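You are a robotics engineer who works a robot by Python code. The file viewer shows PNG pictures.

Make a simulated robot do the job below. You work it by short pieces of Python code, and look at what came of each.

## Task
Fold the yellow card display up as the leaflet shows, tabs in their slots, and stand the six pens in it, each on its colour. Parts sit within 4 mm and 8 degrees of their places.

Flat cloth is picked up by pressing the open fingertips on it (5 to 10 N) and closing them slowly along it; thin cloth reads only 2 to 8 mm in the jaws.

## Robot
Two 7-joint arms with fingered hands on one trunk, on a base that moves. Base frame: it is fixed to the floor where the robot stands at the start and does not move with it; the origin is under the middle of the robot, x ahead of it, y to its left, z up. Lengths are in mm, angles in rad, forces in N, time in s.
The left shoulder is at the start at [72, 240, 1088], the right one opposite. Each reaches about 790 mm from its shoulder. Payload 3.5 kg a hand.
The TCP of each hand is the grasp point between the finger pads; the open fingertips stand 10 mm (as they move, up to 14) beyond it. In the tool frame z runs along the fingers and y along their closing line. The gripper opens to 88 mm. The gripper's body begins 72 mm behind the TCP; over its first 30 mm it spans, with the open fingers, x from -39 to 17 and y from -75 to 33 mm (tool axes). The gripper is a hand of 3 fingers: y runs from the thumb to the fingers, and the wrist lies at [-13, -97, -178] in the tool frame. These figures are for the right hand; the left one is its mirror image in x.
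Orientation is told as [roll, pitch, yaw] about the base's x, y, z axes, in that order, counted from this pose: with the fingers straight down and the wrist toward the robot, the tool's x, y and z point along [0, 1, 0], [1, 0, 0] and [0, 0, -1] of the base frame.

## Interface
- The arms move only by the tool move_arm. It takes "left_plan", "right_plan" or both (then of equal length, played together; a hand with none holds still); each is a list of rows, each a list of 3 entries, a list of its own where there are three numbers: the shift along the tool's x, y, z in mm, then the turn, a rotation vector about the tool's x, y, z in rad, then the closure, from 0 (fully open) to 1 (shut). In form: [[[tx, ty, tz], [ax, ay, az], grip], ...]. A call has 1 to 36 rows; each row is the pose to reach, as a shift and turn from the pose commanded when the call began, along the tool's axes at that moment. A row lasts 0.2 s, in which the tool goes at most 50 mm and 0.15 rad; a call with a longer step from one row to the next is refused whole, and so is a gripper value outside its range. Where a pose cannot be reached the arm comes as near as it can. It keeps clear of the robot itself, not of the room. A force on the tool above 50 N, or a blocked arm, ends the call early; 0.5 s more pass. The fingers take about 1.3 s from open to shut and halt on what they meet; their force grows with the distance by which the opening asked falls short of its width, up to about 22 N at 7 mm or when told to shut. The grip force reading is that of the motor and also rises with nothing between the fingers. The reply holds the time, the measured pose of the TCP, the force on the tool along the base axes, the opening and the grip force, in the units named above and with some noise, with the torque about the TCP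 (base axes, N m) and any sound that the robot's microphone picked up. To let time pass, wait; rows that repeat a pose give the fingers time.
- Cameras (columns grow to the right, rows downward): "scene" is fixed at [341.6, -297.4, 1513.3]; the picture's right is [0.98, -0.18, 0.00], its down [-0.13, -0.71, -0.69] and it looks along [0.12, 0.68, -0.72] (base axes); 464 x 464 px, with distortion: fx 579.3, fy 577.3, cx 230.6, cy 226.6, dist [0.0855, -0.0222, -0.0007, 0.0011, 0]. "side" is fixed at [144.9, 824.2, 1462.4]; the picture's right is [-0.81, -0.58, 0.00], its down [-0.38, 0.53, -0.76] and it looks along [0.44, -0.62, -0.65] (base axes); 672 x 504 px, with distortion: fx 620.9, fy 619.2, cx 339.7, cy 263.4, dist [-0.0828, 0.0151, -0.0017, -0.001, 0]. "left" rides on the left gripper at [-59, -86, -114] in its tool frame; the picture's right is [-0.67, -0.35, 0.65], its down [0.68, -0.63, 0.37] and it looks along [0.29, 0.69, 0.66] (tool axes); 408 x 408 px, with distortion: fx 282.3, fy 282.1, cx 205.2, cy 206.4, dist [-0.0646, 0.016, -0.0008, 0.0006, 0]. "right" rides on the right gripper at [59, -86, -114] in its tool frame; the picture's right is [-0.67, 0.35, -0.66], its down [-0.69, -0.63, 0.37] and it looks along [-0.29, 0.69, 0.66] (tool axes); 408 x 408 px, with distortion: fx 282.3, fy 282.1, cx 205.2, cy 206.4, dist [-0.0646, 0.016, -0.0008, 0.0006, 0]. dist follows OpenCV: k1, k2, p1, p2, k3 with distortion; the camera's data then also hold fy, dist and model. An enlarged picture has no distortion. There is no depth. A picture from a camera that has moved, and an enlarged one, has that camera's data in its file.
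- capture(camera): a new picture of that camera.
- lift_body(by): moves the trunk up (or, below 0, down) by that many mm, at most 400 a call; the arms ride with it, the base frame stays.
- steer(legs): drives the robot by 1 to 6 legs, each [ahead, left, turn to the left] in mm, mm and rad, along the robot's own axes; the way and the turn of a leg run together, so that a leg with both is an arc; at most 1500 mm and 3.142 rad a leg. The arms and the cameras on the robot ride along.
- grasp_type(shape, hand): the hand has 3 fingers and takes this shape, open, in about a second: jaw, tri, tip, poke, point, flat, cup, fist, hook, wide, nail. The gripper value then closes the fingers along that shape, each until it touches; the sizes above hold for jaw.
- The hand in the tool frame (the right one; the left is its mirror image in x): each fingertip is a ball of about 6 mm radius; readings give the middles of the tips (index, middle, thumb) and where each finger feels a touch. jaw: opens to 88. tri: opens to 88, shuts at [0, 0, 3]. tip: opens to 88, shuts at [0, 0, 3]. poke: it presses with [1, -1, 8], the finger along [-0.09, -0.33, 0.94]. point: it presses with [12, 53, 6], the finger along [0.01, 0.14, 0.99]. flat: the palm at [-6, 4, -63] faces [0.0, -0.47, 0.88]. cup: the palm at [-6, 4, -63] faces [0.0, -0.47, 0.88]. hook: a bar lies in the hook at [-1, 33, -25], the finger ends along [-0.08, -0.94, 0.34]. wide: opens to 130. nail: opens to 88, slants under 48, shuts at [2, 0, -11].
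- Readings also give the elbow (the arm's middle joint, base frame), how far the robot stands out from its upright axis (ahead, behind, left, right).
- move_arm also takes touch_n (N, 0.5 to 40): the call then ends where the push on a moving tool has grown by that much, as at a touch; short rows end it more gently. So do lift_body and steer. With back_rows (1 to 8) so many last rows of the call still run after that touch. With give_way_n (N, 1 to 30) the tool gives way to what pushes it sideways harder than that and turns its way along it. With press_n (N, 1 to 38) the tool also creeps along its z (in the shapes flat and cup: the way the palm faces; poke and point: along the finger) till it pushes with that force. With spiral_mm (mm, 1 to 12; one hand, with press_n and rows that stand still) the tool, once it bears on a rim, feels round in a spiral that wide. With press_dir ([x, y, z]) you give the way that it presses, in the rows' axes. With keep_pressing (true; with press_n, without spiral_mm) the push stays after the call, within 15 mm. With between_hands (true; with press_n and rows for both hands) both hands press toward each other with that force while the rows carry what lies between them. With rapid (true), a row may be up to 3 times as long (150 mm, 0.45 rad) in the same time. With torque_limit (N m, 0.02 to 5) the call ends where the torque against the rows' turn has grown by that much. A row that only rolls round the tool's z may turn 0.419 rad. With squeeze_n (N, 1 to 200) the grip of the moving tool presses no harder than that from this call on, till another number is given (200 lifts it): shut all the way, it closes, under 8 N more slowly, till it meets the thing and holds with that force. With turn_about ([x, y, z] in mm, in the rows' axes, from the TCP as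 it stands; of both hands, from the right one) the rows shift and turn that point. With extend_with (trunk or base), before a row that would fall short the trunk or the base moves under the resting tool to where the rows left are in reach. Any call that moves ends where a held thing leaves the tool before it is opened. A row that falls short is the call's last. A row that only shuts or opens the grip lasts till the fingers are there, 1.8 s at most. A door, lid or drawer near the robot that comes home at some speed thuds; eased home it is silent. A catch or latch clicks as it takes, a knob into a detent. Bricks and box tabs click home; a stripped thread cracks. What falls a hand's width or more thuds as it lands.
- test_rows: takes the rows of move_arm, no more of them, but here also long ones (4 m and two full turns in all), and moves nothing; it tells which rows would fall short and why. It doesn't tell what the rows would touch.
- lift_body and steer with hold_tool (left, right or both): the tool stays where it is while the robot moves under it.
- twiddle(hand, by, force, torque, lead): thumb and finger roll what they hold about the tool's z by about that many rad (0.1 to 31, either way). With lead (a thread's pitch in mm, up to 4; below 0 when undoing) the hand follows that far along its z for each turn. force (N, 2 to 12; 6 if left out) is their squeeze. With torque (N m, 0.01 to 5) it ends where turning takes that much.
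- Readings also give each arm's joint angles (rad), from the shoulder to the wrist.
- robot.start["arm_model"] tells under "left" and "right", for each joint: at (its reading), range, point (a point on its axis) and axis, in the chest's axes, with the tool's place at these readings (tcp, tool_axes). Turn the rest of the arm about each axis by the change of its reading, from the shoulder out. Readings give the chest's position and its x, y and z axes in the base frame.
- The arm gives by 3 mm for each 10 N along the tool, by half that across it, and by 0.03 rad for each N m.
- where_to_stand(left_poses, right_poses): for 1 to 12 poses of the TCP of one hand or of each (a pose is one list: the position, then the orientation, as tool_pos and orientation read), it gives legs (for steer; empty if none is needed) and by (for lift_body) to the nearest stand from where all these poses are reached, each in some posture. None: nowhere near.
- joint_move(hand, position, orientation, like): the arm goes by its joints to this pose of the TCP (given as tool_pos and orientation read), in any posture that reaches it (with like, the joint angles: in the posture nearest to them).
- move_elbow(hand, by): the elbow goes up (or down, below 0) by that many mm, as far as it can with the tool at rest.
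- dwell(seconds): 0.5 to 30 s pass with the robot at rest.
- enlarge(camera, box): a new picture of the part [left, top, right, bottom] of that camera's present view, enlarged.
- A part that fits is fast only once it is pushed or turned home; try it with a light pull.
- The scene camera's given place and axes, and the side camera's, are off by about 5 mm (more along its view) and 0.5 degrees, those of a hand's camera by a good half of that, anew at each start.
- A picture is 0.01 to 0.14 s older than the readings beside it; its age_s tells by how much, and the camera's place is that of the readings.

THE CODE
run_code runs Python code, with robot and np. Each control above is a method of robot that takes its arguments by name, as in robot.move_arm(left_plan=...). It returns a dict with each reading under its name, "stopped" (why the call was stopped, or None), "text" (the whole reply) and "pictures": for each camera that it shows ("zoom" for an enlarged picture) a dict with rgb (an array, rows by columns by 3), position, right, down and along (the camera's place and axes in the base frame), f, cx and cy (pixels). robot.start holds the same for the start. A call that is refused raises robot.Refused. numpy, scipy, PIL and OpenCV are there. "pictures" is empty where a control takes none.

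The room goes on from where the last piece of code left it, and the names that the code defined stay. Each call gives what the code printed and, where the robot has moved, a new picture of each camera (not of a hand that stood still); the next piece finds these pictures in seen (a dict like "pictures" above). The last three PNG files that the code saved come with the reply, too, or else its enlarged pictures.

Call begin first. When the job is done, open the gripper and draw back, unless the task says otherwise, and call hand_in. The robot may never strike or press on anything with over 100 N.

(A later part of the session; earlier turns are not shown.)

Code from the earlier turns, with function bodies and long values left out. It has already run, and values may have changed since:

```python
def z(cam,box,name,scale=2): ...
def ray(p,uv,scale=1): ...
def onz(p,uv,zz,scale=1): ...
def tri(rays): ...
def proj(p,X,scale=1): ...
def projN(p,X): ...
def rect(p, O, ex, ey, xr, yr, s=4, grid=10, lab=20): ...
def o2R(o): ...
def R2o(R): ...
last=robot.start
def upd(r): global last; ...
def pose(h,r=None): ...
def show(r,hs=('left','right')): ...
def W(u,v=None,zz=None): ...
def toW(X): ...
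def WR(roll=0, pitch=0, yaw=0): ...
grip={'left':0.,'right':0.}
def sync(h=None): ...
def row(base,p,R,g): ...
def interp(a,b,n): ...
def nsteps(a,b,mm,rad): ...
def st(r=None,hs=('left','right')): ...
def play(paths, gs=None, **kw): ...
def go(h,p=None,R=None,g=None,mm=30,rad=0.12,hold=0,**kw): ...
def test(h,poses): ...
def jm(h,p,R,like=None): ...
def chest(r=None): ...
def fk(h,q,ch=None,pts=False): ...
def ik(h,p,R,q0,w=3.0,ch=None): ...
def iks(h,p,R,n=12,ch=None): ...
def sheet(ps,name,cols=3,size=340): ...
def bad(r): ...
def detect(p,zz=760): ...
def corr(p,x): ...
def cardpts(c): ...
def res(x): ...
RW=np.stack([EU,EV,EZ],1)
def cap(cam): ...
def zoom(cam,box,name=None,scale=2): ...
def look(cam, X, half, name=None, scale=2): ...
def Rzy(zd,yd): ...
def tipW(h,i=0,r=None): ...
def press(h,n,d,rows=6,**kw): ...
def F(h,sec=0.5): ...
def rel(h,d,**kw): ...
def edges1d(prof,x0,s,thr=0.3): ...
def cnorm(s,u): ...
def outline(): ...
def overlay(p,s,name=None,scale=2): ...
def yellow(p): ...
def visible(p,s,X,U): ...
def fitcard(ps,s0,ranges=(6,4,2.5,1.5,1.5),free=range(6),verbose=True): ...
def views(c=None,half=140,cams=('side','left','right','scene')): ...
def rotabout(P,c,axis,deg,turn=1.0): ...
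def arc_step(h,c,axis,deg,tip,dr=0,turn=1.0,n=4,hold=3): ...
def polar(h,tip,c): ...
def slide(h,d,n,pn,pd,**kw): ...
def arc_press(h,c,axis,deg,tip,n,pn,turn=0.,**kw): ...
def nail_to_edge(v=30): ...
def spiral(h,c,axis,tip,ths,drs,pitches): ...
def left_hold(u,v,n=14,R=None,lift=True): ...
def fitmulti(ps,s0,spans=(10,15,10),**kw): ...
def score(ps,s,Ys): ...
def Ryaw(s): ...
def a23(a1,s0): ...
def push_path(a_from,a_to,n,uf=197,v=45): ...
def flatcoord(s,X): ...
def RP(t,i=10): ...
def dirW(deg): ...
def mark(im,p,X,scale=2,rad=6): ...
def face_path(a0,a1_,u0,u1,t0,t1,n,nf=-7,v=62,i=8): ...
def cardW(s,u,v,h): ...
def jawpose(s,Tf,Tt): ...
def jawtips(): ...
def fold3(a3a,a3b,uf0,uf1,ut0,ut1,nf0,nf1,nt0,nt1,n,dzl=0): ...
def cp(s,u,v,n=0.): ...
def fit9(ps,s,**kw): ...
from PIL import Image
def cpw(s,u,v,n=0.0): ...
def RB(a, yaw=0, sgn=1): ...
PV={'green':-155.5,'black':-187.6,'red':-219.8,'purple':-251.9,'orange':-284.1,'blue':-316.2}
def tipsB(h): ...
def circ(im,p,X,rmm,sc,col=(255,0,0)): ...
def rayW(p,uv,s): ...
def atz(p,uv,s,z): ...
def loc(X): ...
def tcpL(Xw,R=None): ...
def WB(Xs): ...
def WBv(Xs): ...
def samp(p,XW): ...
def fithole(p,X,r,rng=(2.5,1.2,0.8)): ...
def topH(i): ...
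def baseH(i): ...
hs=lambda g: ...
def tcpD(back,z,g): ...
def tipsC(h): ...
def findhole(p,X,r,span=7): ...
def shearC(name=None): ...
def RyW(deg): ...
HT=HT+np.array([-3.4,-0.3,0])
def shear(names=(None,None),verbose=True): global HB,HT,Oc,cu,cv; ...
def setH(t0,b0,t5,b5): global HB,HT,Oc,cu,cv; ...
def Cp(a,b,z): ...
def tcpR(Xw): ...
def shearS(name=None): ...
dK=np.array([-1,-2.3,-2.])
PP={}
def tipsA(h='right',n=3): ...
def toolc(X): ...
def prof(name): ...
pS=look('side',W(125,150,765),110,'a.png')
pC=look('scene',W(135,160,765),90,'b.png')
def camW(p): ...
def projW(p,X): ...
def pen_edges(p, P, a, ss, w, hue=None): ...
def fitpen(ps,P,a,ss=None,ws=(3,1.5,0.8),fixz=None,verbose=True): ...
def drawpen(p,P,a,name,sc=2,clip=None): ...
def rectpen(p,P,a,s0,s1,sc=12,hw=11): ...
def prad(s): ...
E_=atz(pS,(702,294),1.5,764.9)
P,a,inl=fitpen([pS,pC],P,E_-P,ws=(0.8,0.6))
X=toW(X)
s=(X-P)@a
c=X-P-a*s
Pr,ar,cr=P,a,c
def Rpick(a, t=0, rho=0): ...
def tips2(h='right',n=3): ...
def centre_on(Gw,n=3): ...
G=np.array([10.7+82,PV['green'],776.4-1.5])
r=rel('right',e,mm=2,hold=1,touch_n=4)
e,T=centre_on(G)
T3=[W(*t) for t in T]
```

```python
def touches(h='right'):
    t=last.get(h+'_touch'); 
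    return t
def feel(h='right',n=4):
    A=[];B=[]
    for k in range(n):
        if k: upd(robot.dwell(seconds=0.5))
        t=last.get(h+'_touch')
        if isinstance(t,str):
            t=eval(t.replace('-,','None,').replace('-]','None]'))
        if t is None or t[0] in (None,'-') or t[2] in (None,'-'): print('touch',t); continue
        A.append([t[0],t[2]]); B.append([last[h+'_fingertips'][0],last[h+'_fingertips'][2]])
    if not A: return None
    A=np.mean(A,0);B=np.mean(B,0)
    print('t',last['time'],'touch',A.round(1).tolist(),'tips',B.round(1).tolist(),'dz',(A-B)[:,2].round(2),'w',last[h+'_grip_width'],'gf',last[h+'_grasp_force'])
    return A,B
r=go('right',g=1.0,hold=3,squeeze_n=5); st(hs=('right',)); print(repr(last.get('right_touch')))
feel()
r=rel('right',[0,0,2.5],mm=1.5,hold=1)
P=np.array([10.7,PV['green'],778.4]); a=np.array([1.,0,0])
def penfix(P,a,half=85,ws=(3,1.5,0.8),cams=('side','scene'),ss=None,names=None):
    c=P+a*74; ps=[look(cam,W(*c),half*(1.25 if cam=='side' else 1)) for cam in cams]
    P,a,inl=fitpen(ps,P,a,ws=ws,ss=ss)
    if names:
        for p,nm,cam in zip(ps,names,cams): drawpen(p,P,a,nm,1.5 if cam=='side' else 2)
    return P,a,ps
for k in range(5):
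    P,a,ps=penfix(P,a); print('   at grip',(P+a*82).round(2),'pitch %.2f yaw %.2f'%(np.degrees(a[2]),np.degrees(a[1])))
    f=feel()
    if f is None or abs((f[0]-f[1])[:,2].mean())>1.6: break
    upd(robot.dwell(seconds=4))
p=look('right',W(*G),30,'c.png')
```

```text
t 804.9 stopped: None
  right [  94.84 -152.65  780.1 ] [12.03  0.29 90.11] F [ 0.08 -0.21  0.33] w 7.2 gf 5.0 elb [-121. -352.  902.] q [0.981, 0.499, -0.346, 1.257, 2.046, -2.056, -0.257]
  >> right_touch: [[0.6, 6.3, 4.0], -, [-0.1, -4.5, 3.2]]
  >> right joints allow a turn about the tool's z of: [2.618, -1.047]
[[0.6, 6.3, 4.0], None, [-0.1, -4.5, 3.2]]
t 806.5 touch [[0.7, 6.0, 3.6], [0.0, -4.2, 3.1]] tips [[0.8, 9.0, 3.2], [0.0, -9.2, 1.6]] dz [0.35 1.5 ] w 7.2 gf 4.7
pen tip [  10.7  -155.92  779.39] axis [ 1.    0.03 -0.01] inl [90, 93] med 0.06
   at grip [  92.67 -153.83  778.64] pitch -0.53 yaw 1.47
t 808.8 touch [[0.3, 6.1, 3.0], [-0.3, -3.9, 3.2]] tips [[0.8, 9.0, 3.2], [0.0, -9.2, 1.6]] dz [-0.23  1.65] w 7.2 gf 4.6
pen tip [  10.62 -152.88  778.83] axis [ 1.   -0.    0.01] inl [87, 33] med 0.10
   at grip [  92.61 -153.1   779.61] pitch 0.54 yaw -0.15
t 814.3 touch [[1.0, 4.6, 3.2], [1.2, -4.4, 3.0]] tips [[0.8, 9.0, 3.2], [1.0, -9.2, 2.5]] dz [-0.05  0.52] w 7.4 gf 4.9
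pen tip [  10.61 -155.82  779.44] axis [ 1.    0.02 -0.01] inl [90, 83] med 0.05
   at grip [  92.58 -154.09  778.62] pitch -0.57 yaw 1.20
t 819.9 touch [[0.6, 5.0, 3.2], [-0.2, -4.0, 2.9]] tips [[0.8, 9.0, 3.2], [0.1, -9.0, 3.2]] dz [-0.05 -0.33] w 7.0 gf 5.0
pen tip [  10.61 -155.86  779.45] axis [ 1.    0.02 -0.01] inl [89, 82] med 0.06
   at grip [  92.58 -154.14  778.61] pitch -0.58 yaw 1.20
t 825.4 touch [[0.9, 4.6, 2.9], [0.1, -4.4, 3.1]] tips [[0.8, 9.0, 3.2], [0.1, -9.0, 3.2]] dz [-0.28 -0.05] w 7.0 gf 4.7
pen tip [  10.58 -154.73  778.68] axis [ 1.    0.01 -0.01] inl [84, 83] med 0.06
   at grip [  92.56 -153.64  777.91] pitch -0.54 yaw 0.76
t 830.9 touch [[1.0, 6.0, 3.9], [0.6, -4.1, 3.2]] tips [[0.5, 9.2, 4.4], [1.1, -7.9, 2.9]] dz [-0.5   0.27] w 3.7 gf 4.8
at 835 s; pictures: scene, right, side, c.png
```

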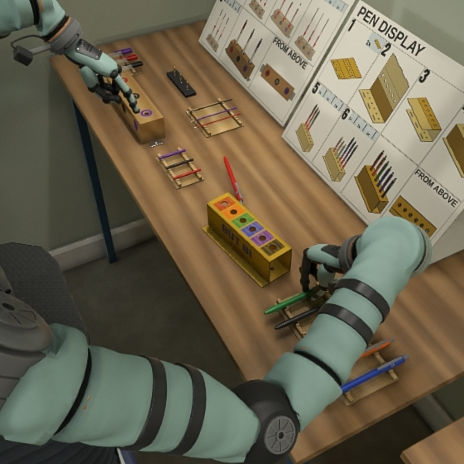

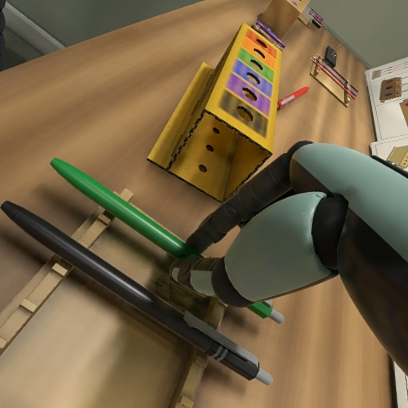

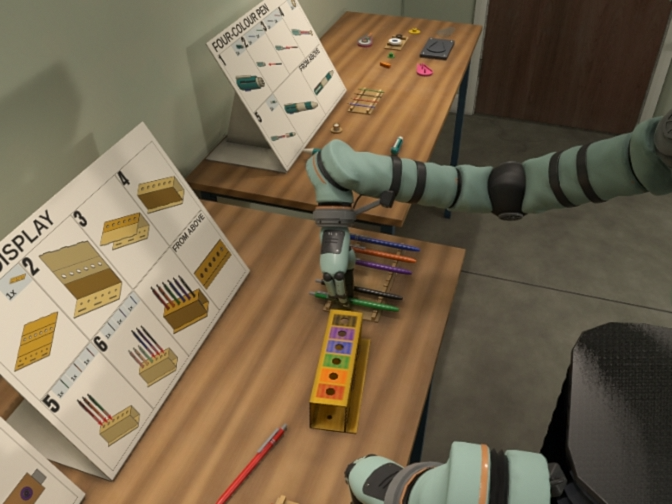

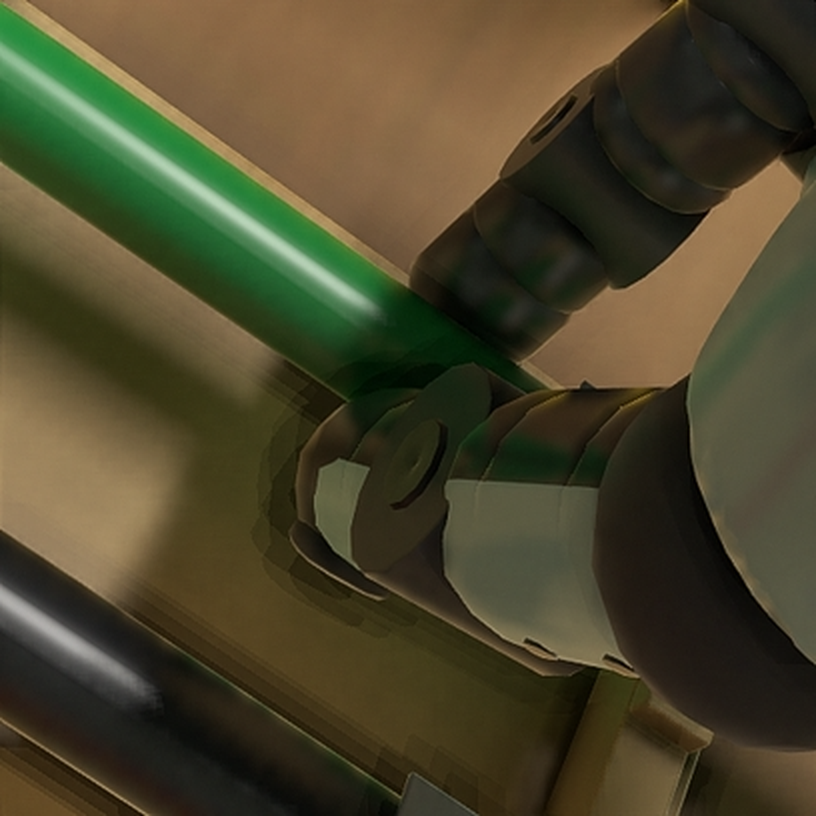

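```python
for k in range(4):
    P,a,ps=penfix(P,a,ws=(1.5,0.8)); print('   at grip',(P+a*82).round(2),'pitch %.2f yaw %.2f'%(np.degrees(a[2]),np.degrees(a[1])))
    f=feel(n=3); print(F('right',3), last['right_tool_pos'])
    if f is None: break
for cam,nm,sc in (('side','a.png',1.5),('scene','b.png',2),('right','c.png',2)):
    p=look(cam,W(*G),30,nm)
```

```text
pen tip [  10.61 -156.5   779.34] axis [ 1.    0.02 -0.01] inl [87, 82] med 0.07
   at grip [  92.58 -154.67  778.32] pitch -0.71 yaw 1.28
t 835.9 touch [[1.0, 5.1, 2.9], [1.3, -5.2, 2.7]] tips [[0.2, 8.8, 2.6], [0.5, -9.1, 3.2]] dz [ 0.27 -0.5 ] w 5.9 gf 4.7
[ 0.06 -0.08  0.  ] [562.7, 237.2, 782.3]
pen tip [  10.6  -156.46  779.37] axis [ 1.    0.02 -0.01] inl [88, 84] med 0.06
   at grip [  92.58 -154.65  778.35] pitch -0.72 yaw 1.27
t 840.0 touch [[1.0, 5.3, 3.1], [0.7, -4.6, 3.1]] tips [[0.2, 8.8, 2.6], [0.5, -9.1, 3.2]] dz [ 0.53 -0.07] w 5.9 gf 5.4
[ 0.08 -0.1   0.05] [562.7, 237.2, 782.3]
pen tip [  10.61 -156.49  779.34] axis [ 1.    0.02 -0.01] inl [86, 82] med 0.06
   at grip [  92.58 -154.67  778.33] pitch -0.71 yaw 1.27
t 844.0 touch [[0.9, 4.9, 2.8], [0.7, -4.9, 3.1]] tips [[0.2, 8.8, 2.6], [0.5, -9.1, 3.2]] dz [ 0.23 -0.1 ] w 5.9 gf 4.9
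[-0.08 -0.07 -0.18] [562.7, 237.2, 782.3]
pen tip [  10.6  -156.46  779.36] axis [ 1.    0.02 -0.01] inl [85, 83] med 0.06
   at grip [  92.58 -154.64  778.35] pitch -0.71 yaw 1.27
t 848.0 touch [[1.1, 5.1, 2.9], [0.8, -5.0, 3.0]] tips [[0.2, 8.8, 2.6], [0.5, -9.1, 3.2]] dz [ 0.33 -0.23] w 5.9 gf 4.9
[0.15 0.09 0.09] [562.6, 237.2, 782.3]
at 851 s; pictures: scene, side, a.png, b.png, c.png
```

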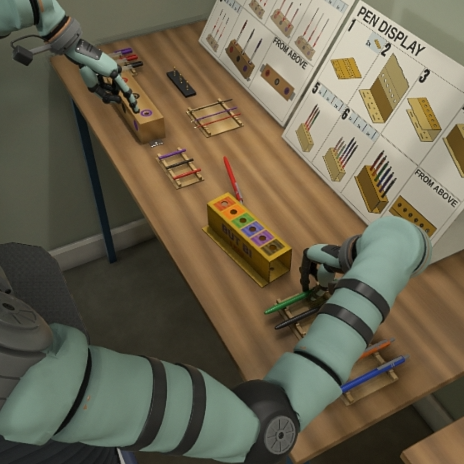

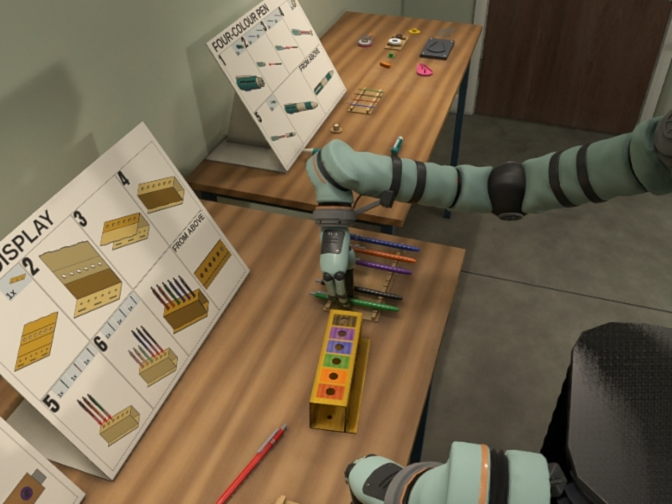

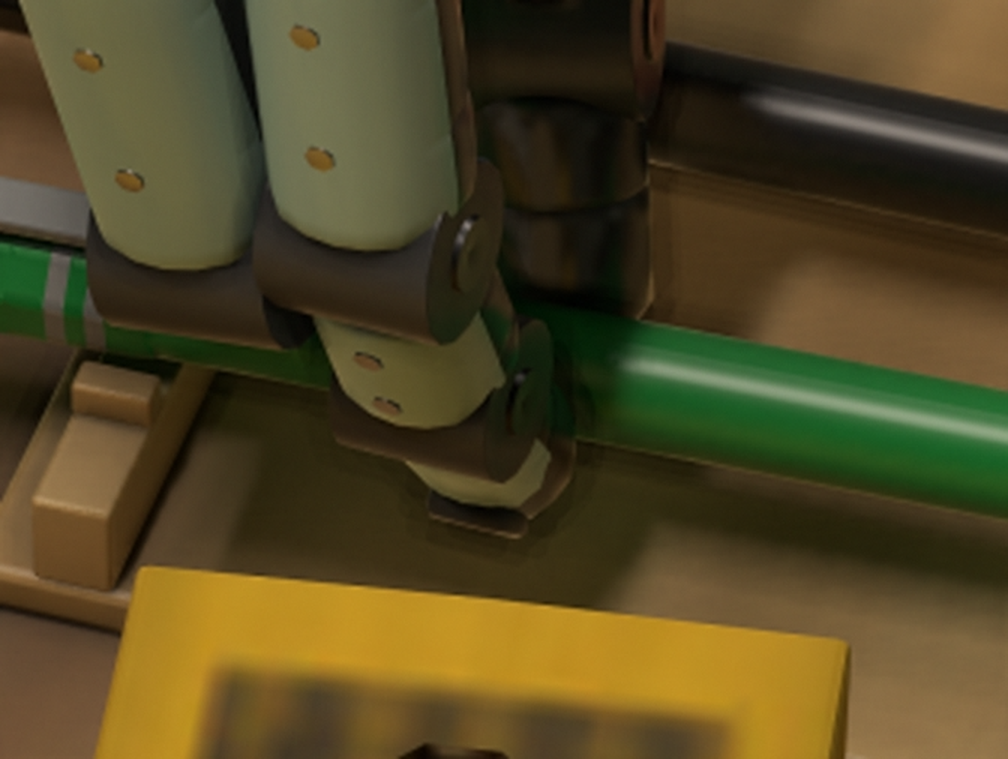

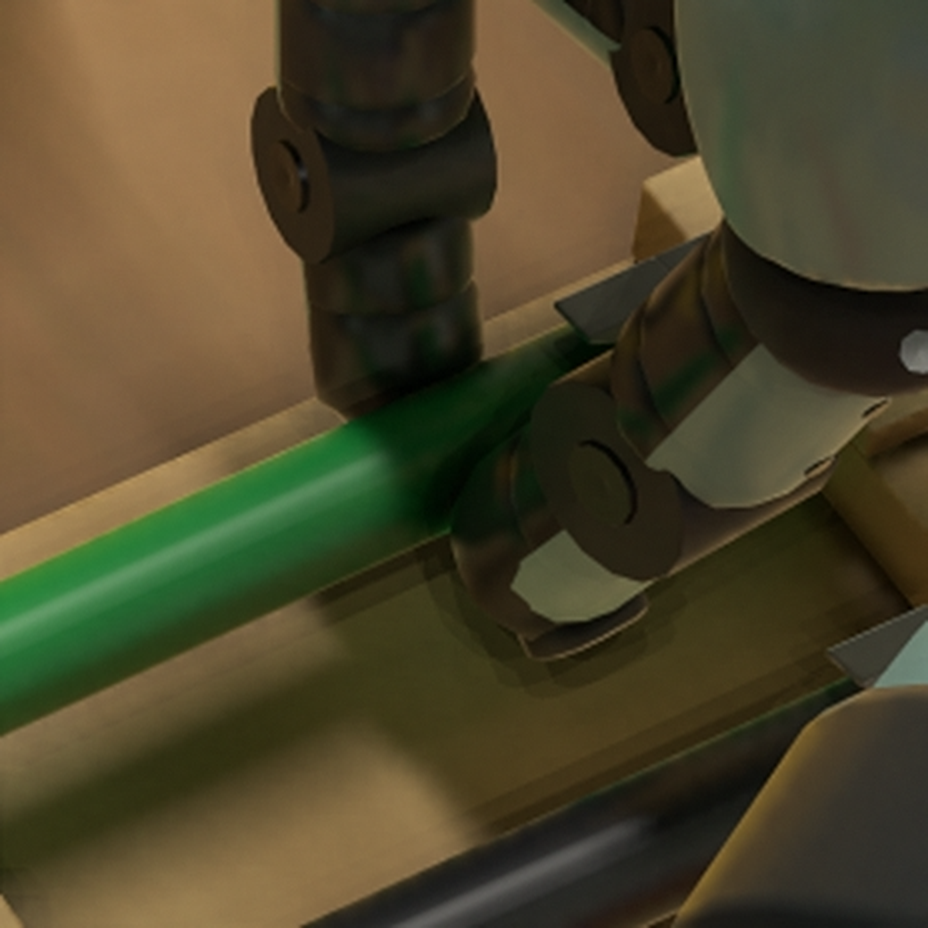

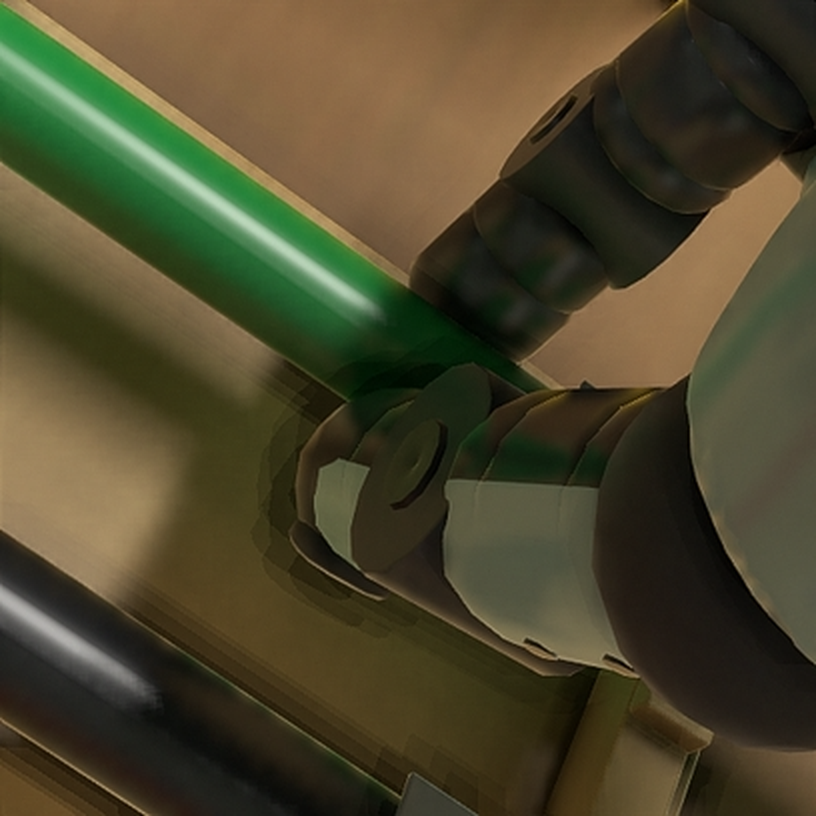

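```python
r=rel('right',[0,-0.7,-2.0],mm=1,hold=1); 
r=go('right',g=0.82,hold=2); st(hs=('right',))
r=rel('right',[0,0,20],mm=5); r=rel('right',[0,0,120])
P,a,ps=penfix(np.array([10.7,PV['green'],776.4]),[1,0,0] and np.array([1.,0,0]),ws=(1.5,0.8))
drawpen(ps[0],P,a,'a.png',1.5,np.array([0,0,1.])); drawpen(ps[1],P,a,'b.png',2,np.array([0,0,1.]))
```

```text
t 853.7 stopped: None
  right [  93.83 -152.85  780.5 ] [11.97  0.23 90.05] F [-0.12 -0.2   0.08] w 14.8 gf 0.0 elb [-121. -352.  903.] q [0.979, 0.501, -0.346, 1.257, 2.046, -2.056, -0.258]
  >> right joints allow a turn about the tool's z of: [2.618, -1.047]
pen tip [  10.7  -152.94  776.34] axis [ 1.   -0.03  0.  ] inl [88, 86] med 0.05
at 856 s; pictures: scene, right, side, a.png, b.png
```

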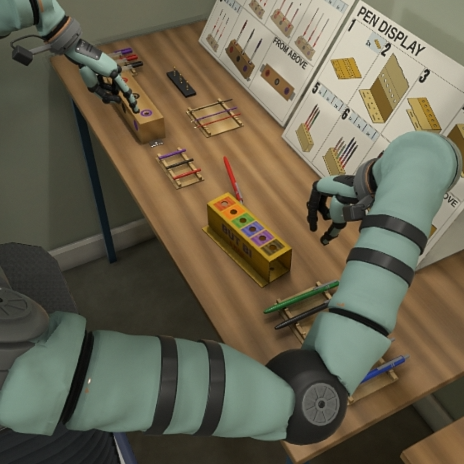

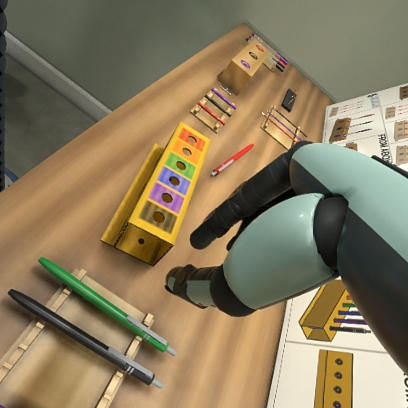

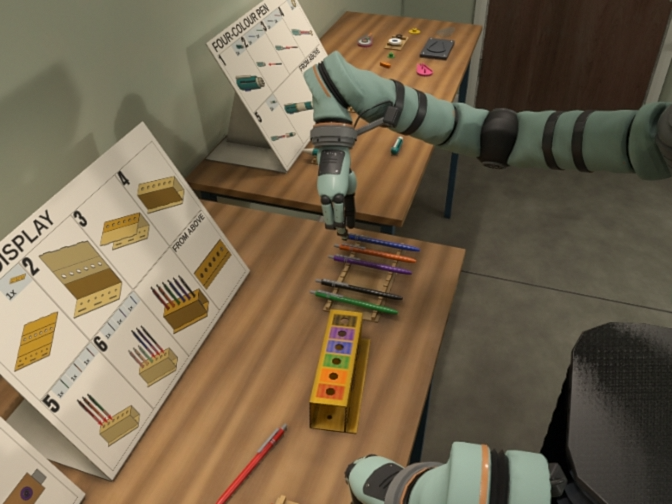

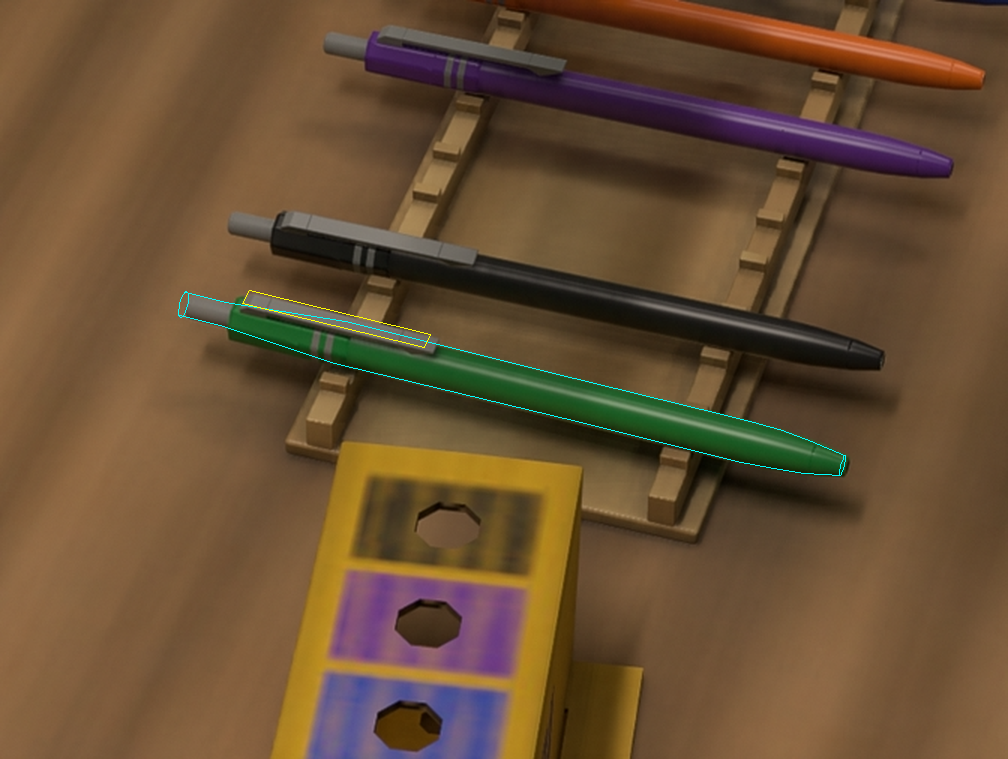

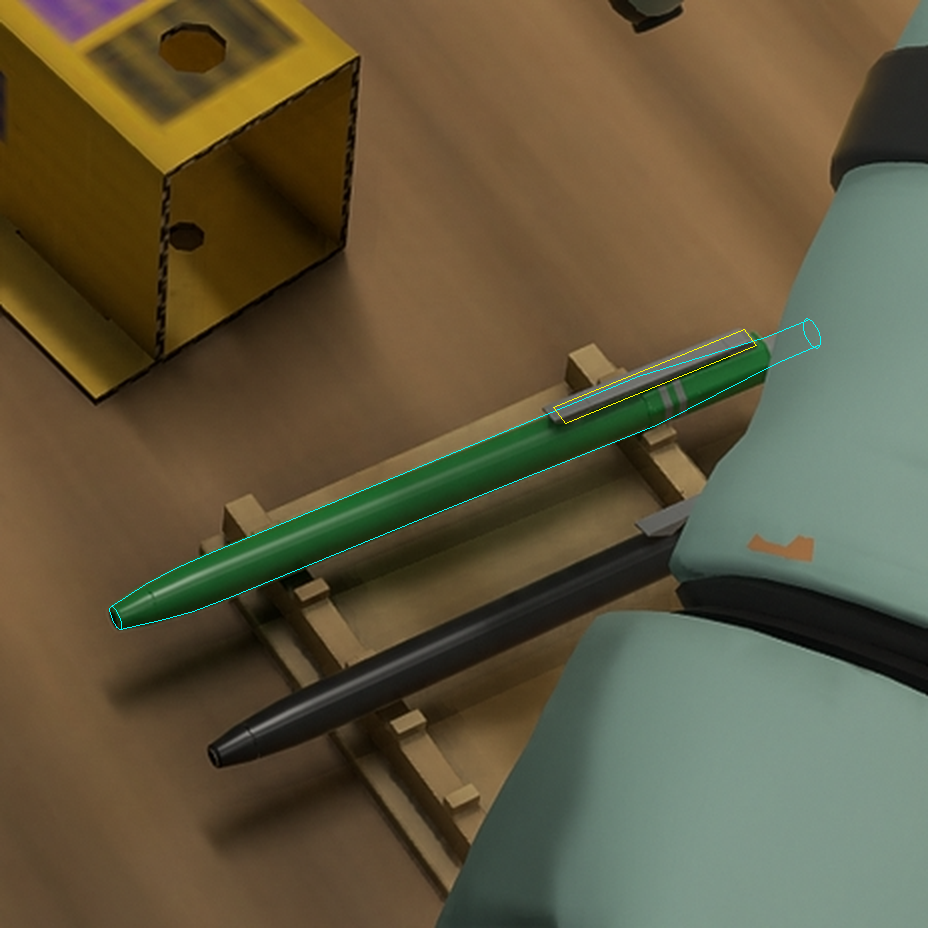

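```python
r=go('left',W(-60,350,930),WR(0,0,-45))
r=robot.grasp_type(shape='nail',hand='right'); upd(r); sync('right'); grip['right']=0.0
Rp=Rpick(ar,9)
G=Pr+ar*81
tN=np.array([2,0,-11.3])
def tcpN(Xw,R,t=tN): return W(*Xw)-R@t
r=go('right',W(60,-60,930),WR(0,0,40),g=0.76)
r=go('right',tcpN(G+[0,0,130],Rp),Rp,g=0.76)
r=go('right',tcpN(G+[0,0,22],Rp),Rp,g=0.76,mm=15,hold=2); st(hs=('right',))
T=tips2(); print(T.round(1),G.round(1))
T3=[W(*t) for t in T]
for cam,nm,sc in (('side','a.png',1.5),('scene','b.png',2),('left','c.png',2)):
    p=look(cam,W(*(G+[0,0,12])),45); PP[cam]=p
    im=Image.fromarray(p['rgb']); im=im.resize((int(im.width*sc),int(im.height*sc)),Image.LANCZOS)
    for t in T3: circ(im,p,t,5.7,sc)
    im.save(nm)
```

```text
t 865.3 stopped: None
  right [118.93 151.1  778.2 ] [  9.05  -0.17 -14.51] F [ 0.11  0.11 -0.38] w 20.9 gf 0.0 elb [ -82. -129. 1021.] q [1.662, -0.033, -1.457, 0.946, 1.208, -1.511, 2.264]
  >> right joints allow a turn about the tool's z of: [0.175, -1.047]
[[134.6 147.  789.5]
 [101.8 154.6 790.4]] [119.5 151.8 764.6]
at 866 s; pictures: scene, right, left, side, a.png, b.png, c.png
```

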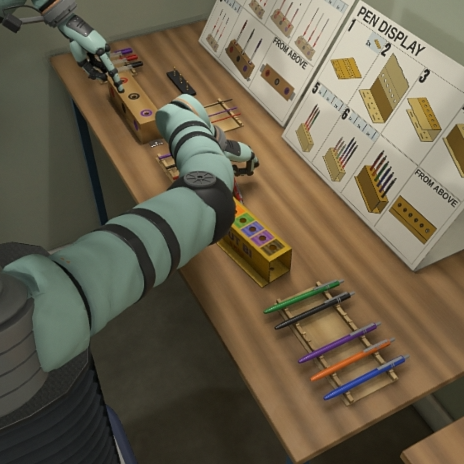

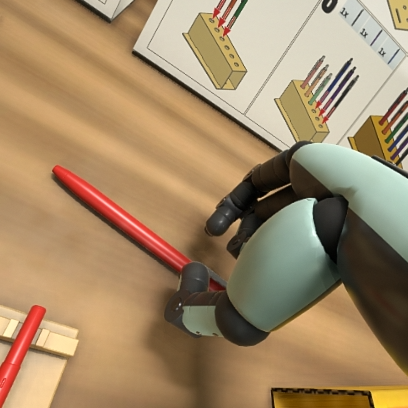

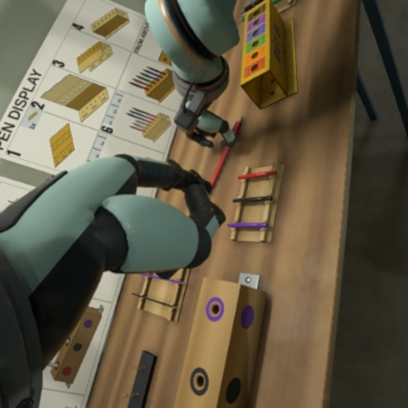

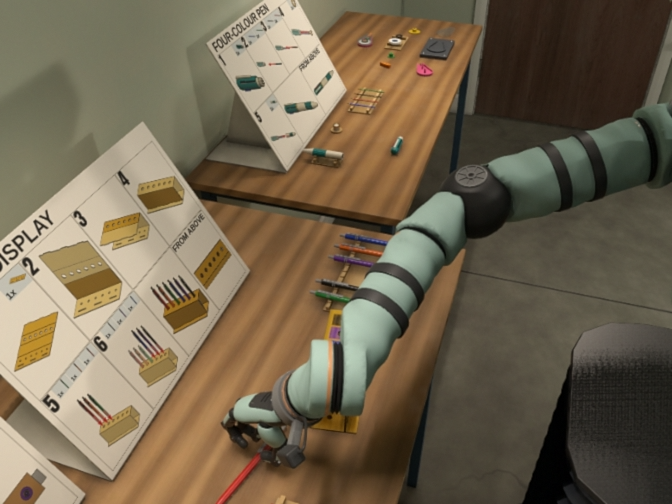

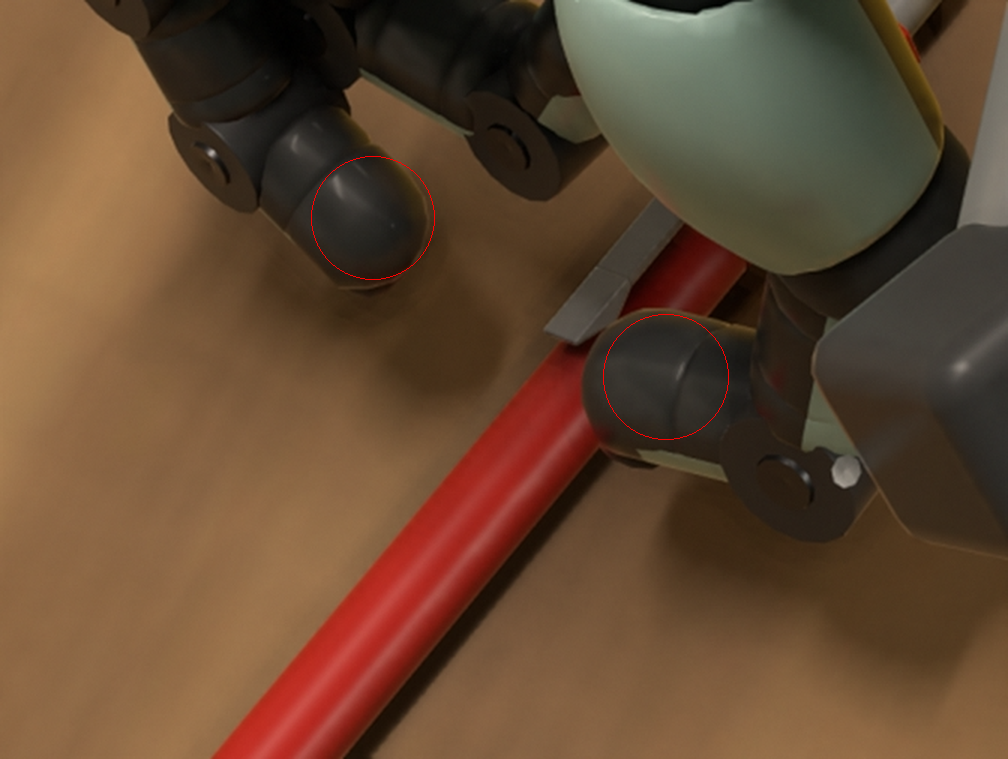

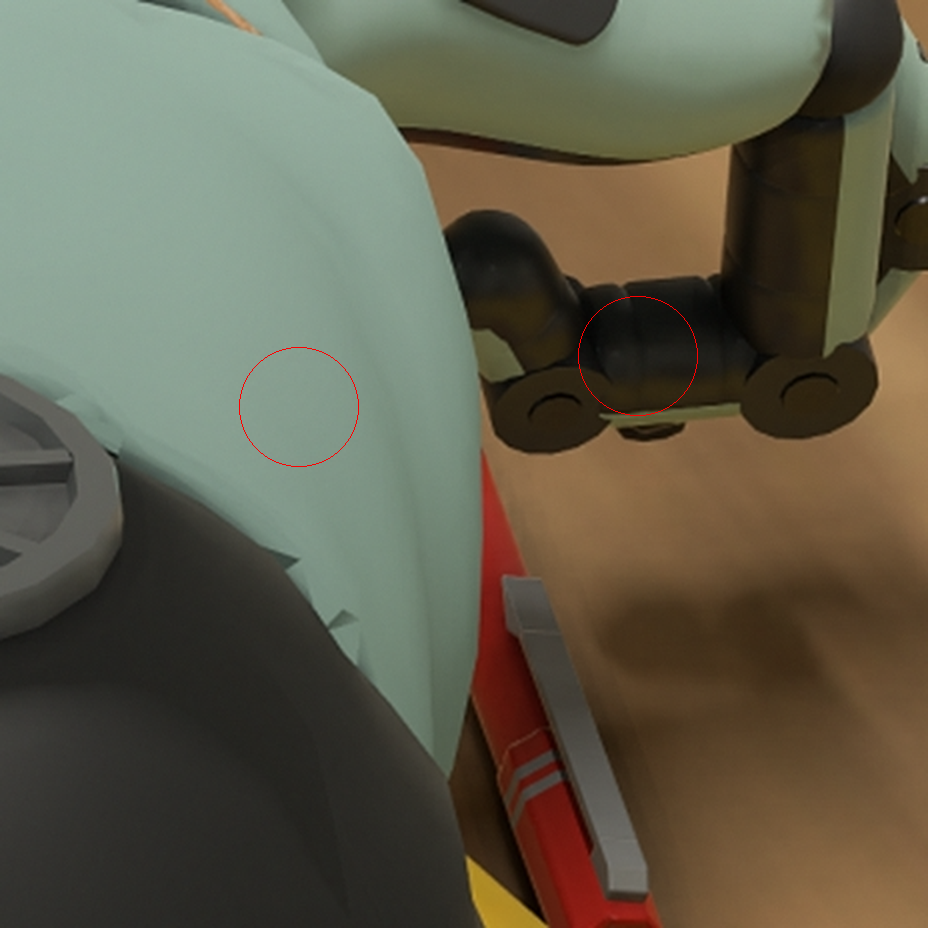

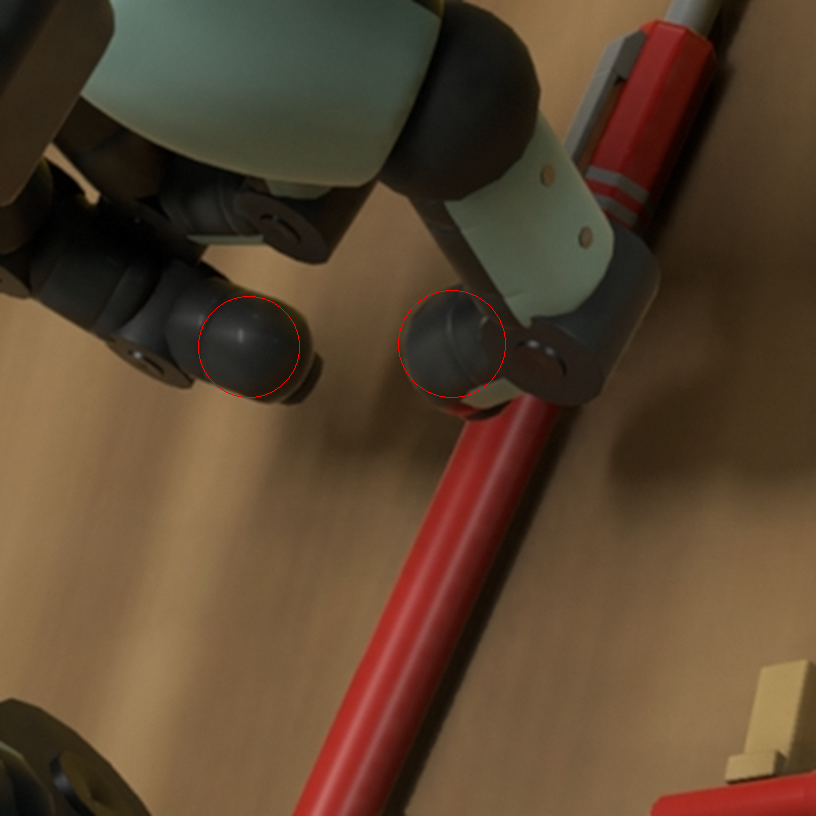

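```python
r=rel('right',[0.5,0.8,-19],mm=5,hold=1,g=0.77); T=tips2(n=2); print(T.round(1))
r=press('right',3,[0,0,-1],rows=10); st(hs=('right',)); T=tips2(n=2); print(T.round(1))
p,R=pose('right')
dn=(R.T@np.array([0,0,-1.])).tolist()
r=robot.move_arm(right_plan=[[[0,0,0],[0,0,0],1.0]]*4,press_n=3,press_dir=dn,squeeze_n=5); upd(r); grip['right']=1.0; sync('right'); st(hs=('right',))
feel(n=2)
r=rel('right',[0,0,6],mm=3,hold=1); st(hs=('right',)); feel(n=4)
for cam,nm in (('side','a.png'),('right','b.png'),('left','c.png')):
    p=look(cam,W(*(G+[0,0,5])),40,nm)
```

```text
[[137.1 149.  771. ]
 [104.3 156.6 771.9]]
t 870.4 stopped: None
  right [120.94 153.09 754.2 ] [  9.05  -0.06 -14.51] F [-0.09  0.29  2.11] w 20.9 gf 0.1 elb [ -90. -121. 1010.] q [1.625, -0.079, -1.475, 0.86, 1.162, -1.447, 2.229]
  >> right_touch: [-, -, [-2.4, -12.6, -5.0]]
  >> right joints allow a turn about the tool's z of: [0.175, -1.047]
[[136.6 148.9 765.5]
 [104.2 157.3 766.7]]
t 872.4 stopped: None
  right [121.22 152.99 754.  ] [  9.05  -0.17 -14.51] F [ 0.32 -0.14  2.22] w 5.9 gf 5.4 elb [ -90. -121. 1010.] q [1.625, -0.079, -1.475, 0.86, 1.161, -1.447, 2.229]
  >> right_touch: [[2.8, 2.2, -8.9], -, [0.7, -7.5, -9.9]]
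  >> right joints allow a turn about the tool's z of: [0.175, -1.047]
t 872.9 touch [[3.0, 2.5, -9.6], [0.6, -7.4, -9.9]] tips [[3.6, 6.9, -10.7], [2.3, -11.1, -11.8]] dz [1.1  1.95] w 5.5 gf 4.5
t 873.7 stopped: None
  right [122.36 152.63 759.9 ] [  9.05  -0.17 -14.51] F [-0.05 -0.82  0.  ] w 5.3 gf 5.2 elb [ -88. -122. 1012.] q [1.632, -0.07, -1.466, 0.88, 1.168, -1.463, 2.238]
  >> right_touch: [[2.7, 2.9, -10.6], -, [2.0, -6.6, -11.3]]
  >> right joints allow a turn about the tool's z of: [0.175, -1.047]
t 875.2 touch [[2.8, 2.9, -10.2], [1.9, -5.8, -11.1]] tips [[3.6, 6.9, -10.7], [2.3, -11.1, -11.8]] dz [0.45 0.72] w 5.3 gf 4.7
at 875 s; pictures: scene, right, side, a.png, b.png, c.png
```

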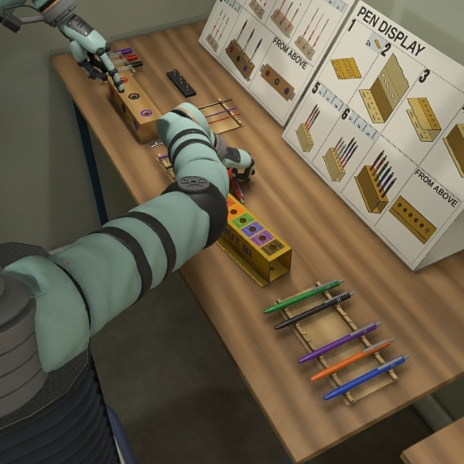

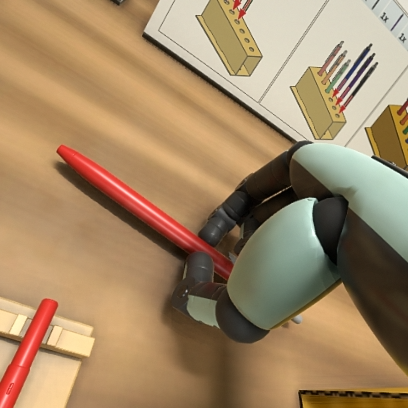

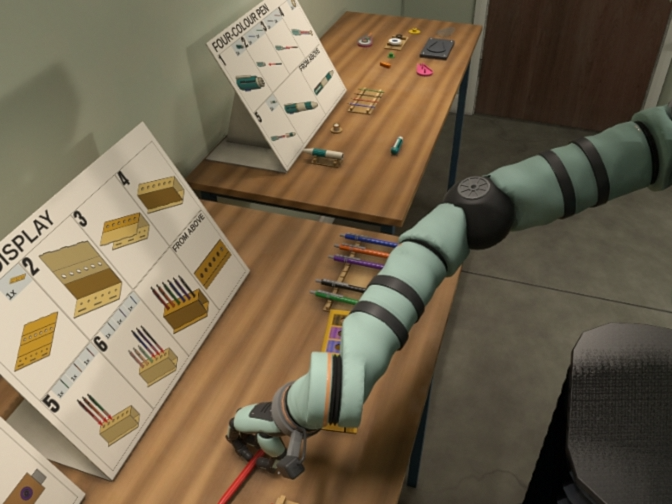

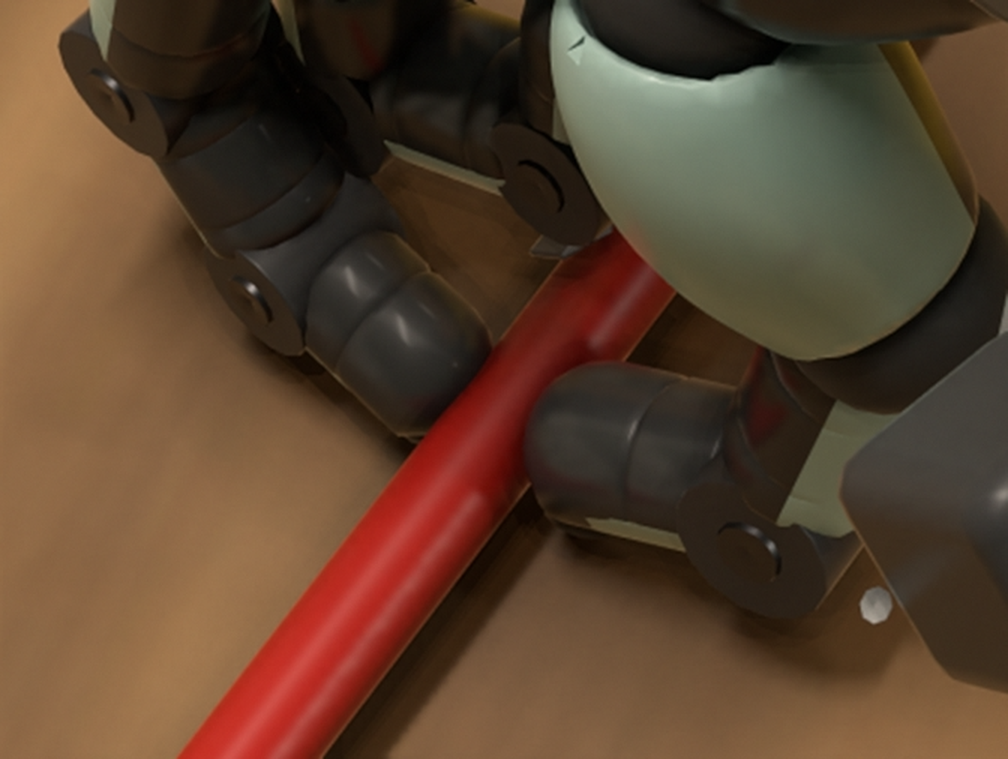

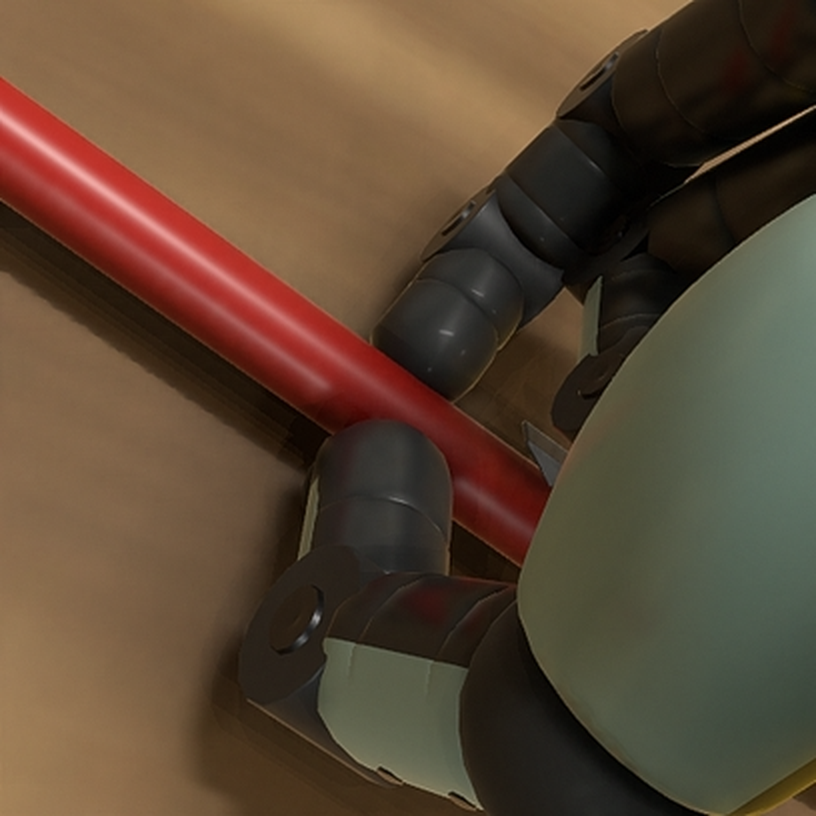

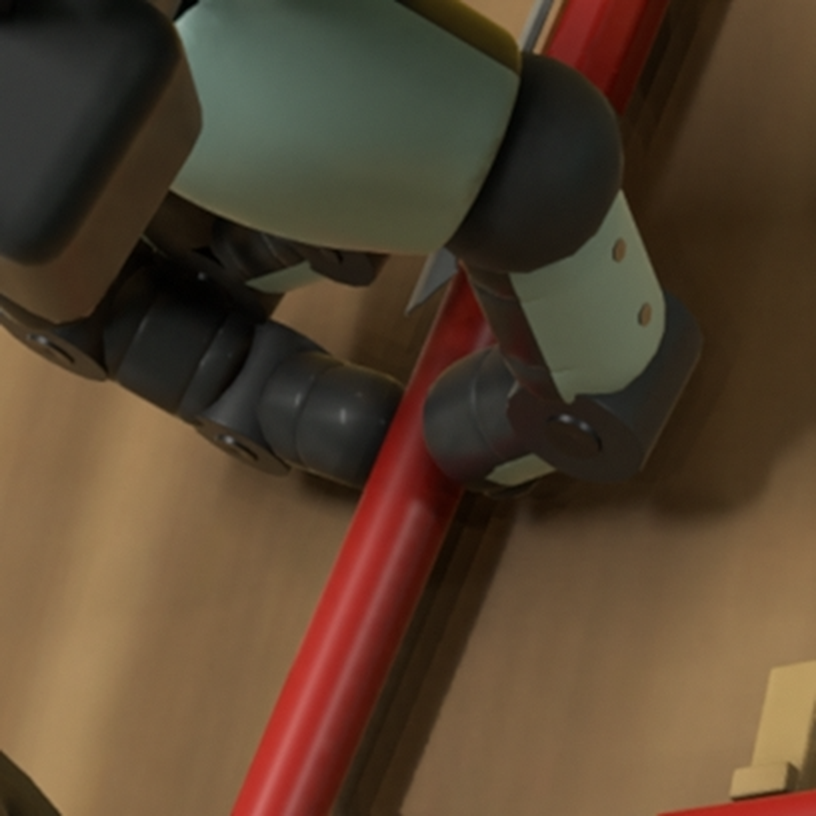

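```python
def redline():
    p=robot.enlarge(camera='right',box=[40,110,240,310])['pictures']['zoom']; I=p['rgb'].astype(float)
    m=np.clip((I[...,0]/(I[...,1]+8)-2.0)*2,0,1)
    out=[]
    for c0 in (90,170,250):
        sub=m[:,c0-4:c0+5].mean(1)[:330]; out.append(round(float((sub*np.arange(len(sub))).sum()/sub.sum()),2))
    return out
print(redline())
for k in range(3):
    r=rel('right',[6,0,2],mm=6); r=rel('right',[-6,0,-2],mm=6); upd(robot.dwell(seconds=3)); print(last['time'],redline(),last['right_grip_width'])
feel()
```

```text
[113.63, 170.85, 226.85]
879.6 [113.86, 170.95, 226.91] 5.3
884.0 [112.24, 170.84, 228.13] 3.7
888.4 [112.04, 170.35, 227.27] 4.5
t 889.9 touch [[3.6, 2.8, -9.8], [2.3, -7.3, -10.1]] tips [[3.7, 6.5, -9.5], [2.3, -11.1, -11.8]] dz [-0.25  1.7 ] w 4.5 gf 5.4
at 890 s; pictures: scene, side, 1183_zoom.png, 1187_zoom.png, 1191_zoom.png
```

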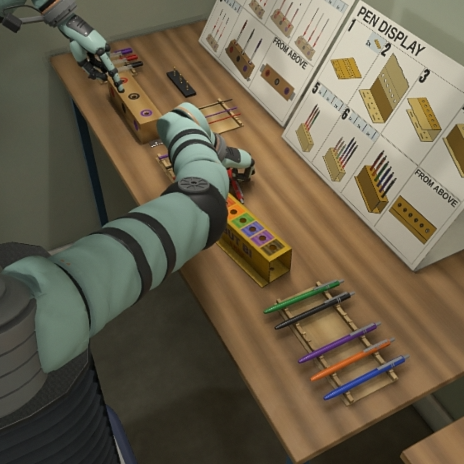

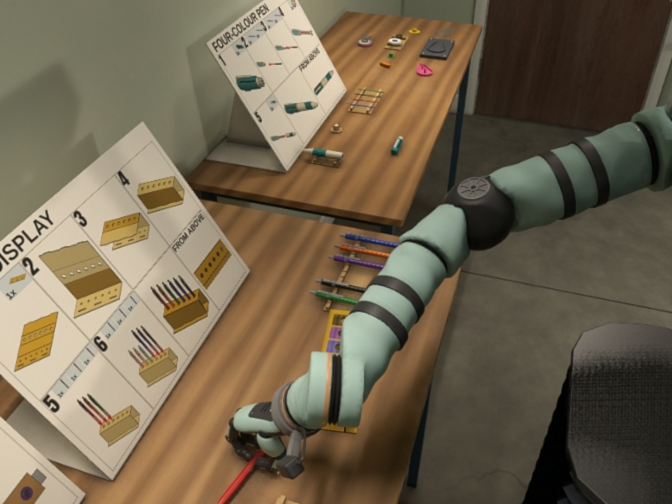

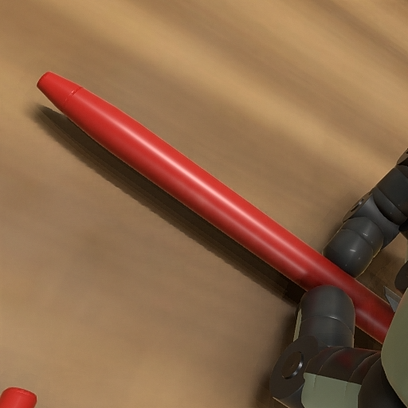

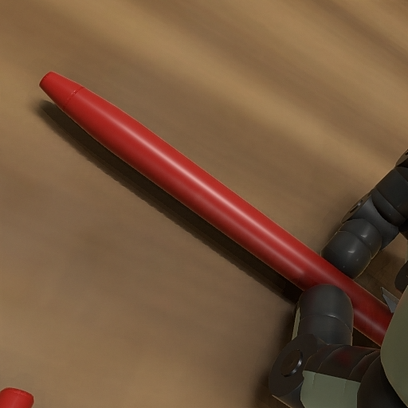

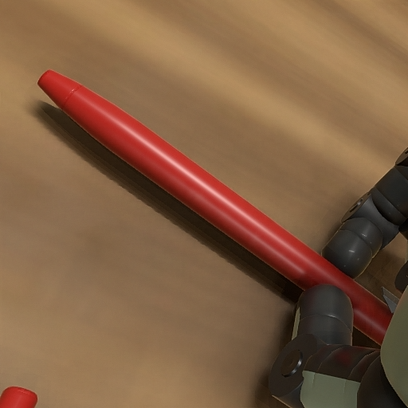

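```python
def chk(r):
    if r['stopped']: st(hs=('right',)); raise RuntimeError(r['stopped'])
    return r
chk(rel('right',[0,0,50],mm=8))
chk(go('right',W(100,120,880),Rp,mm=15))
chk(go('right',W(80,100,920),RB(40,20),mm=15,rad=0.08)); print(redline(),last['right_grip_width'])
Ri=RB(81,35)
tG=np.array([2.5,-2.2,-10.2])
chk(go('right',W(HT[0][0],HT[0][1],915)-Ri@tG,Ri,mm=15,rad=0.08,hold=2)); print(redline(),last['right_grip_width']); st(hs=('right',))
c=W(HT[0][0],HT[0][1],890)
pS=look('side',c,110,'a.png'); pC=look('scene',c,95,'b.png')
```

```text
[122.26, 175.98, 231.37] 3.1
[112.07, 171.76, 232.38] 3.1
t 901.8 stopped: None
  right [ 56.5  63.8 917.4] [-80.67  -0.11 124.83] F [-0.38 -0.08  0.65] w 3.1 gf 5.4 elb [ -91. -396.  995.] q [1.283, 0.801, -1.272, 1.993, -0.058, -0.23, -0.061]
  >> right_touch: [[2.2, 2.2, -6.7], -, [1.4, -7.2, -8.1]]
  >> right joints allow a turn about the tool's z of: [1.571, -1.571]
at 902 s; pictures: scene, right, side, a.png, b.png
```

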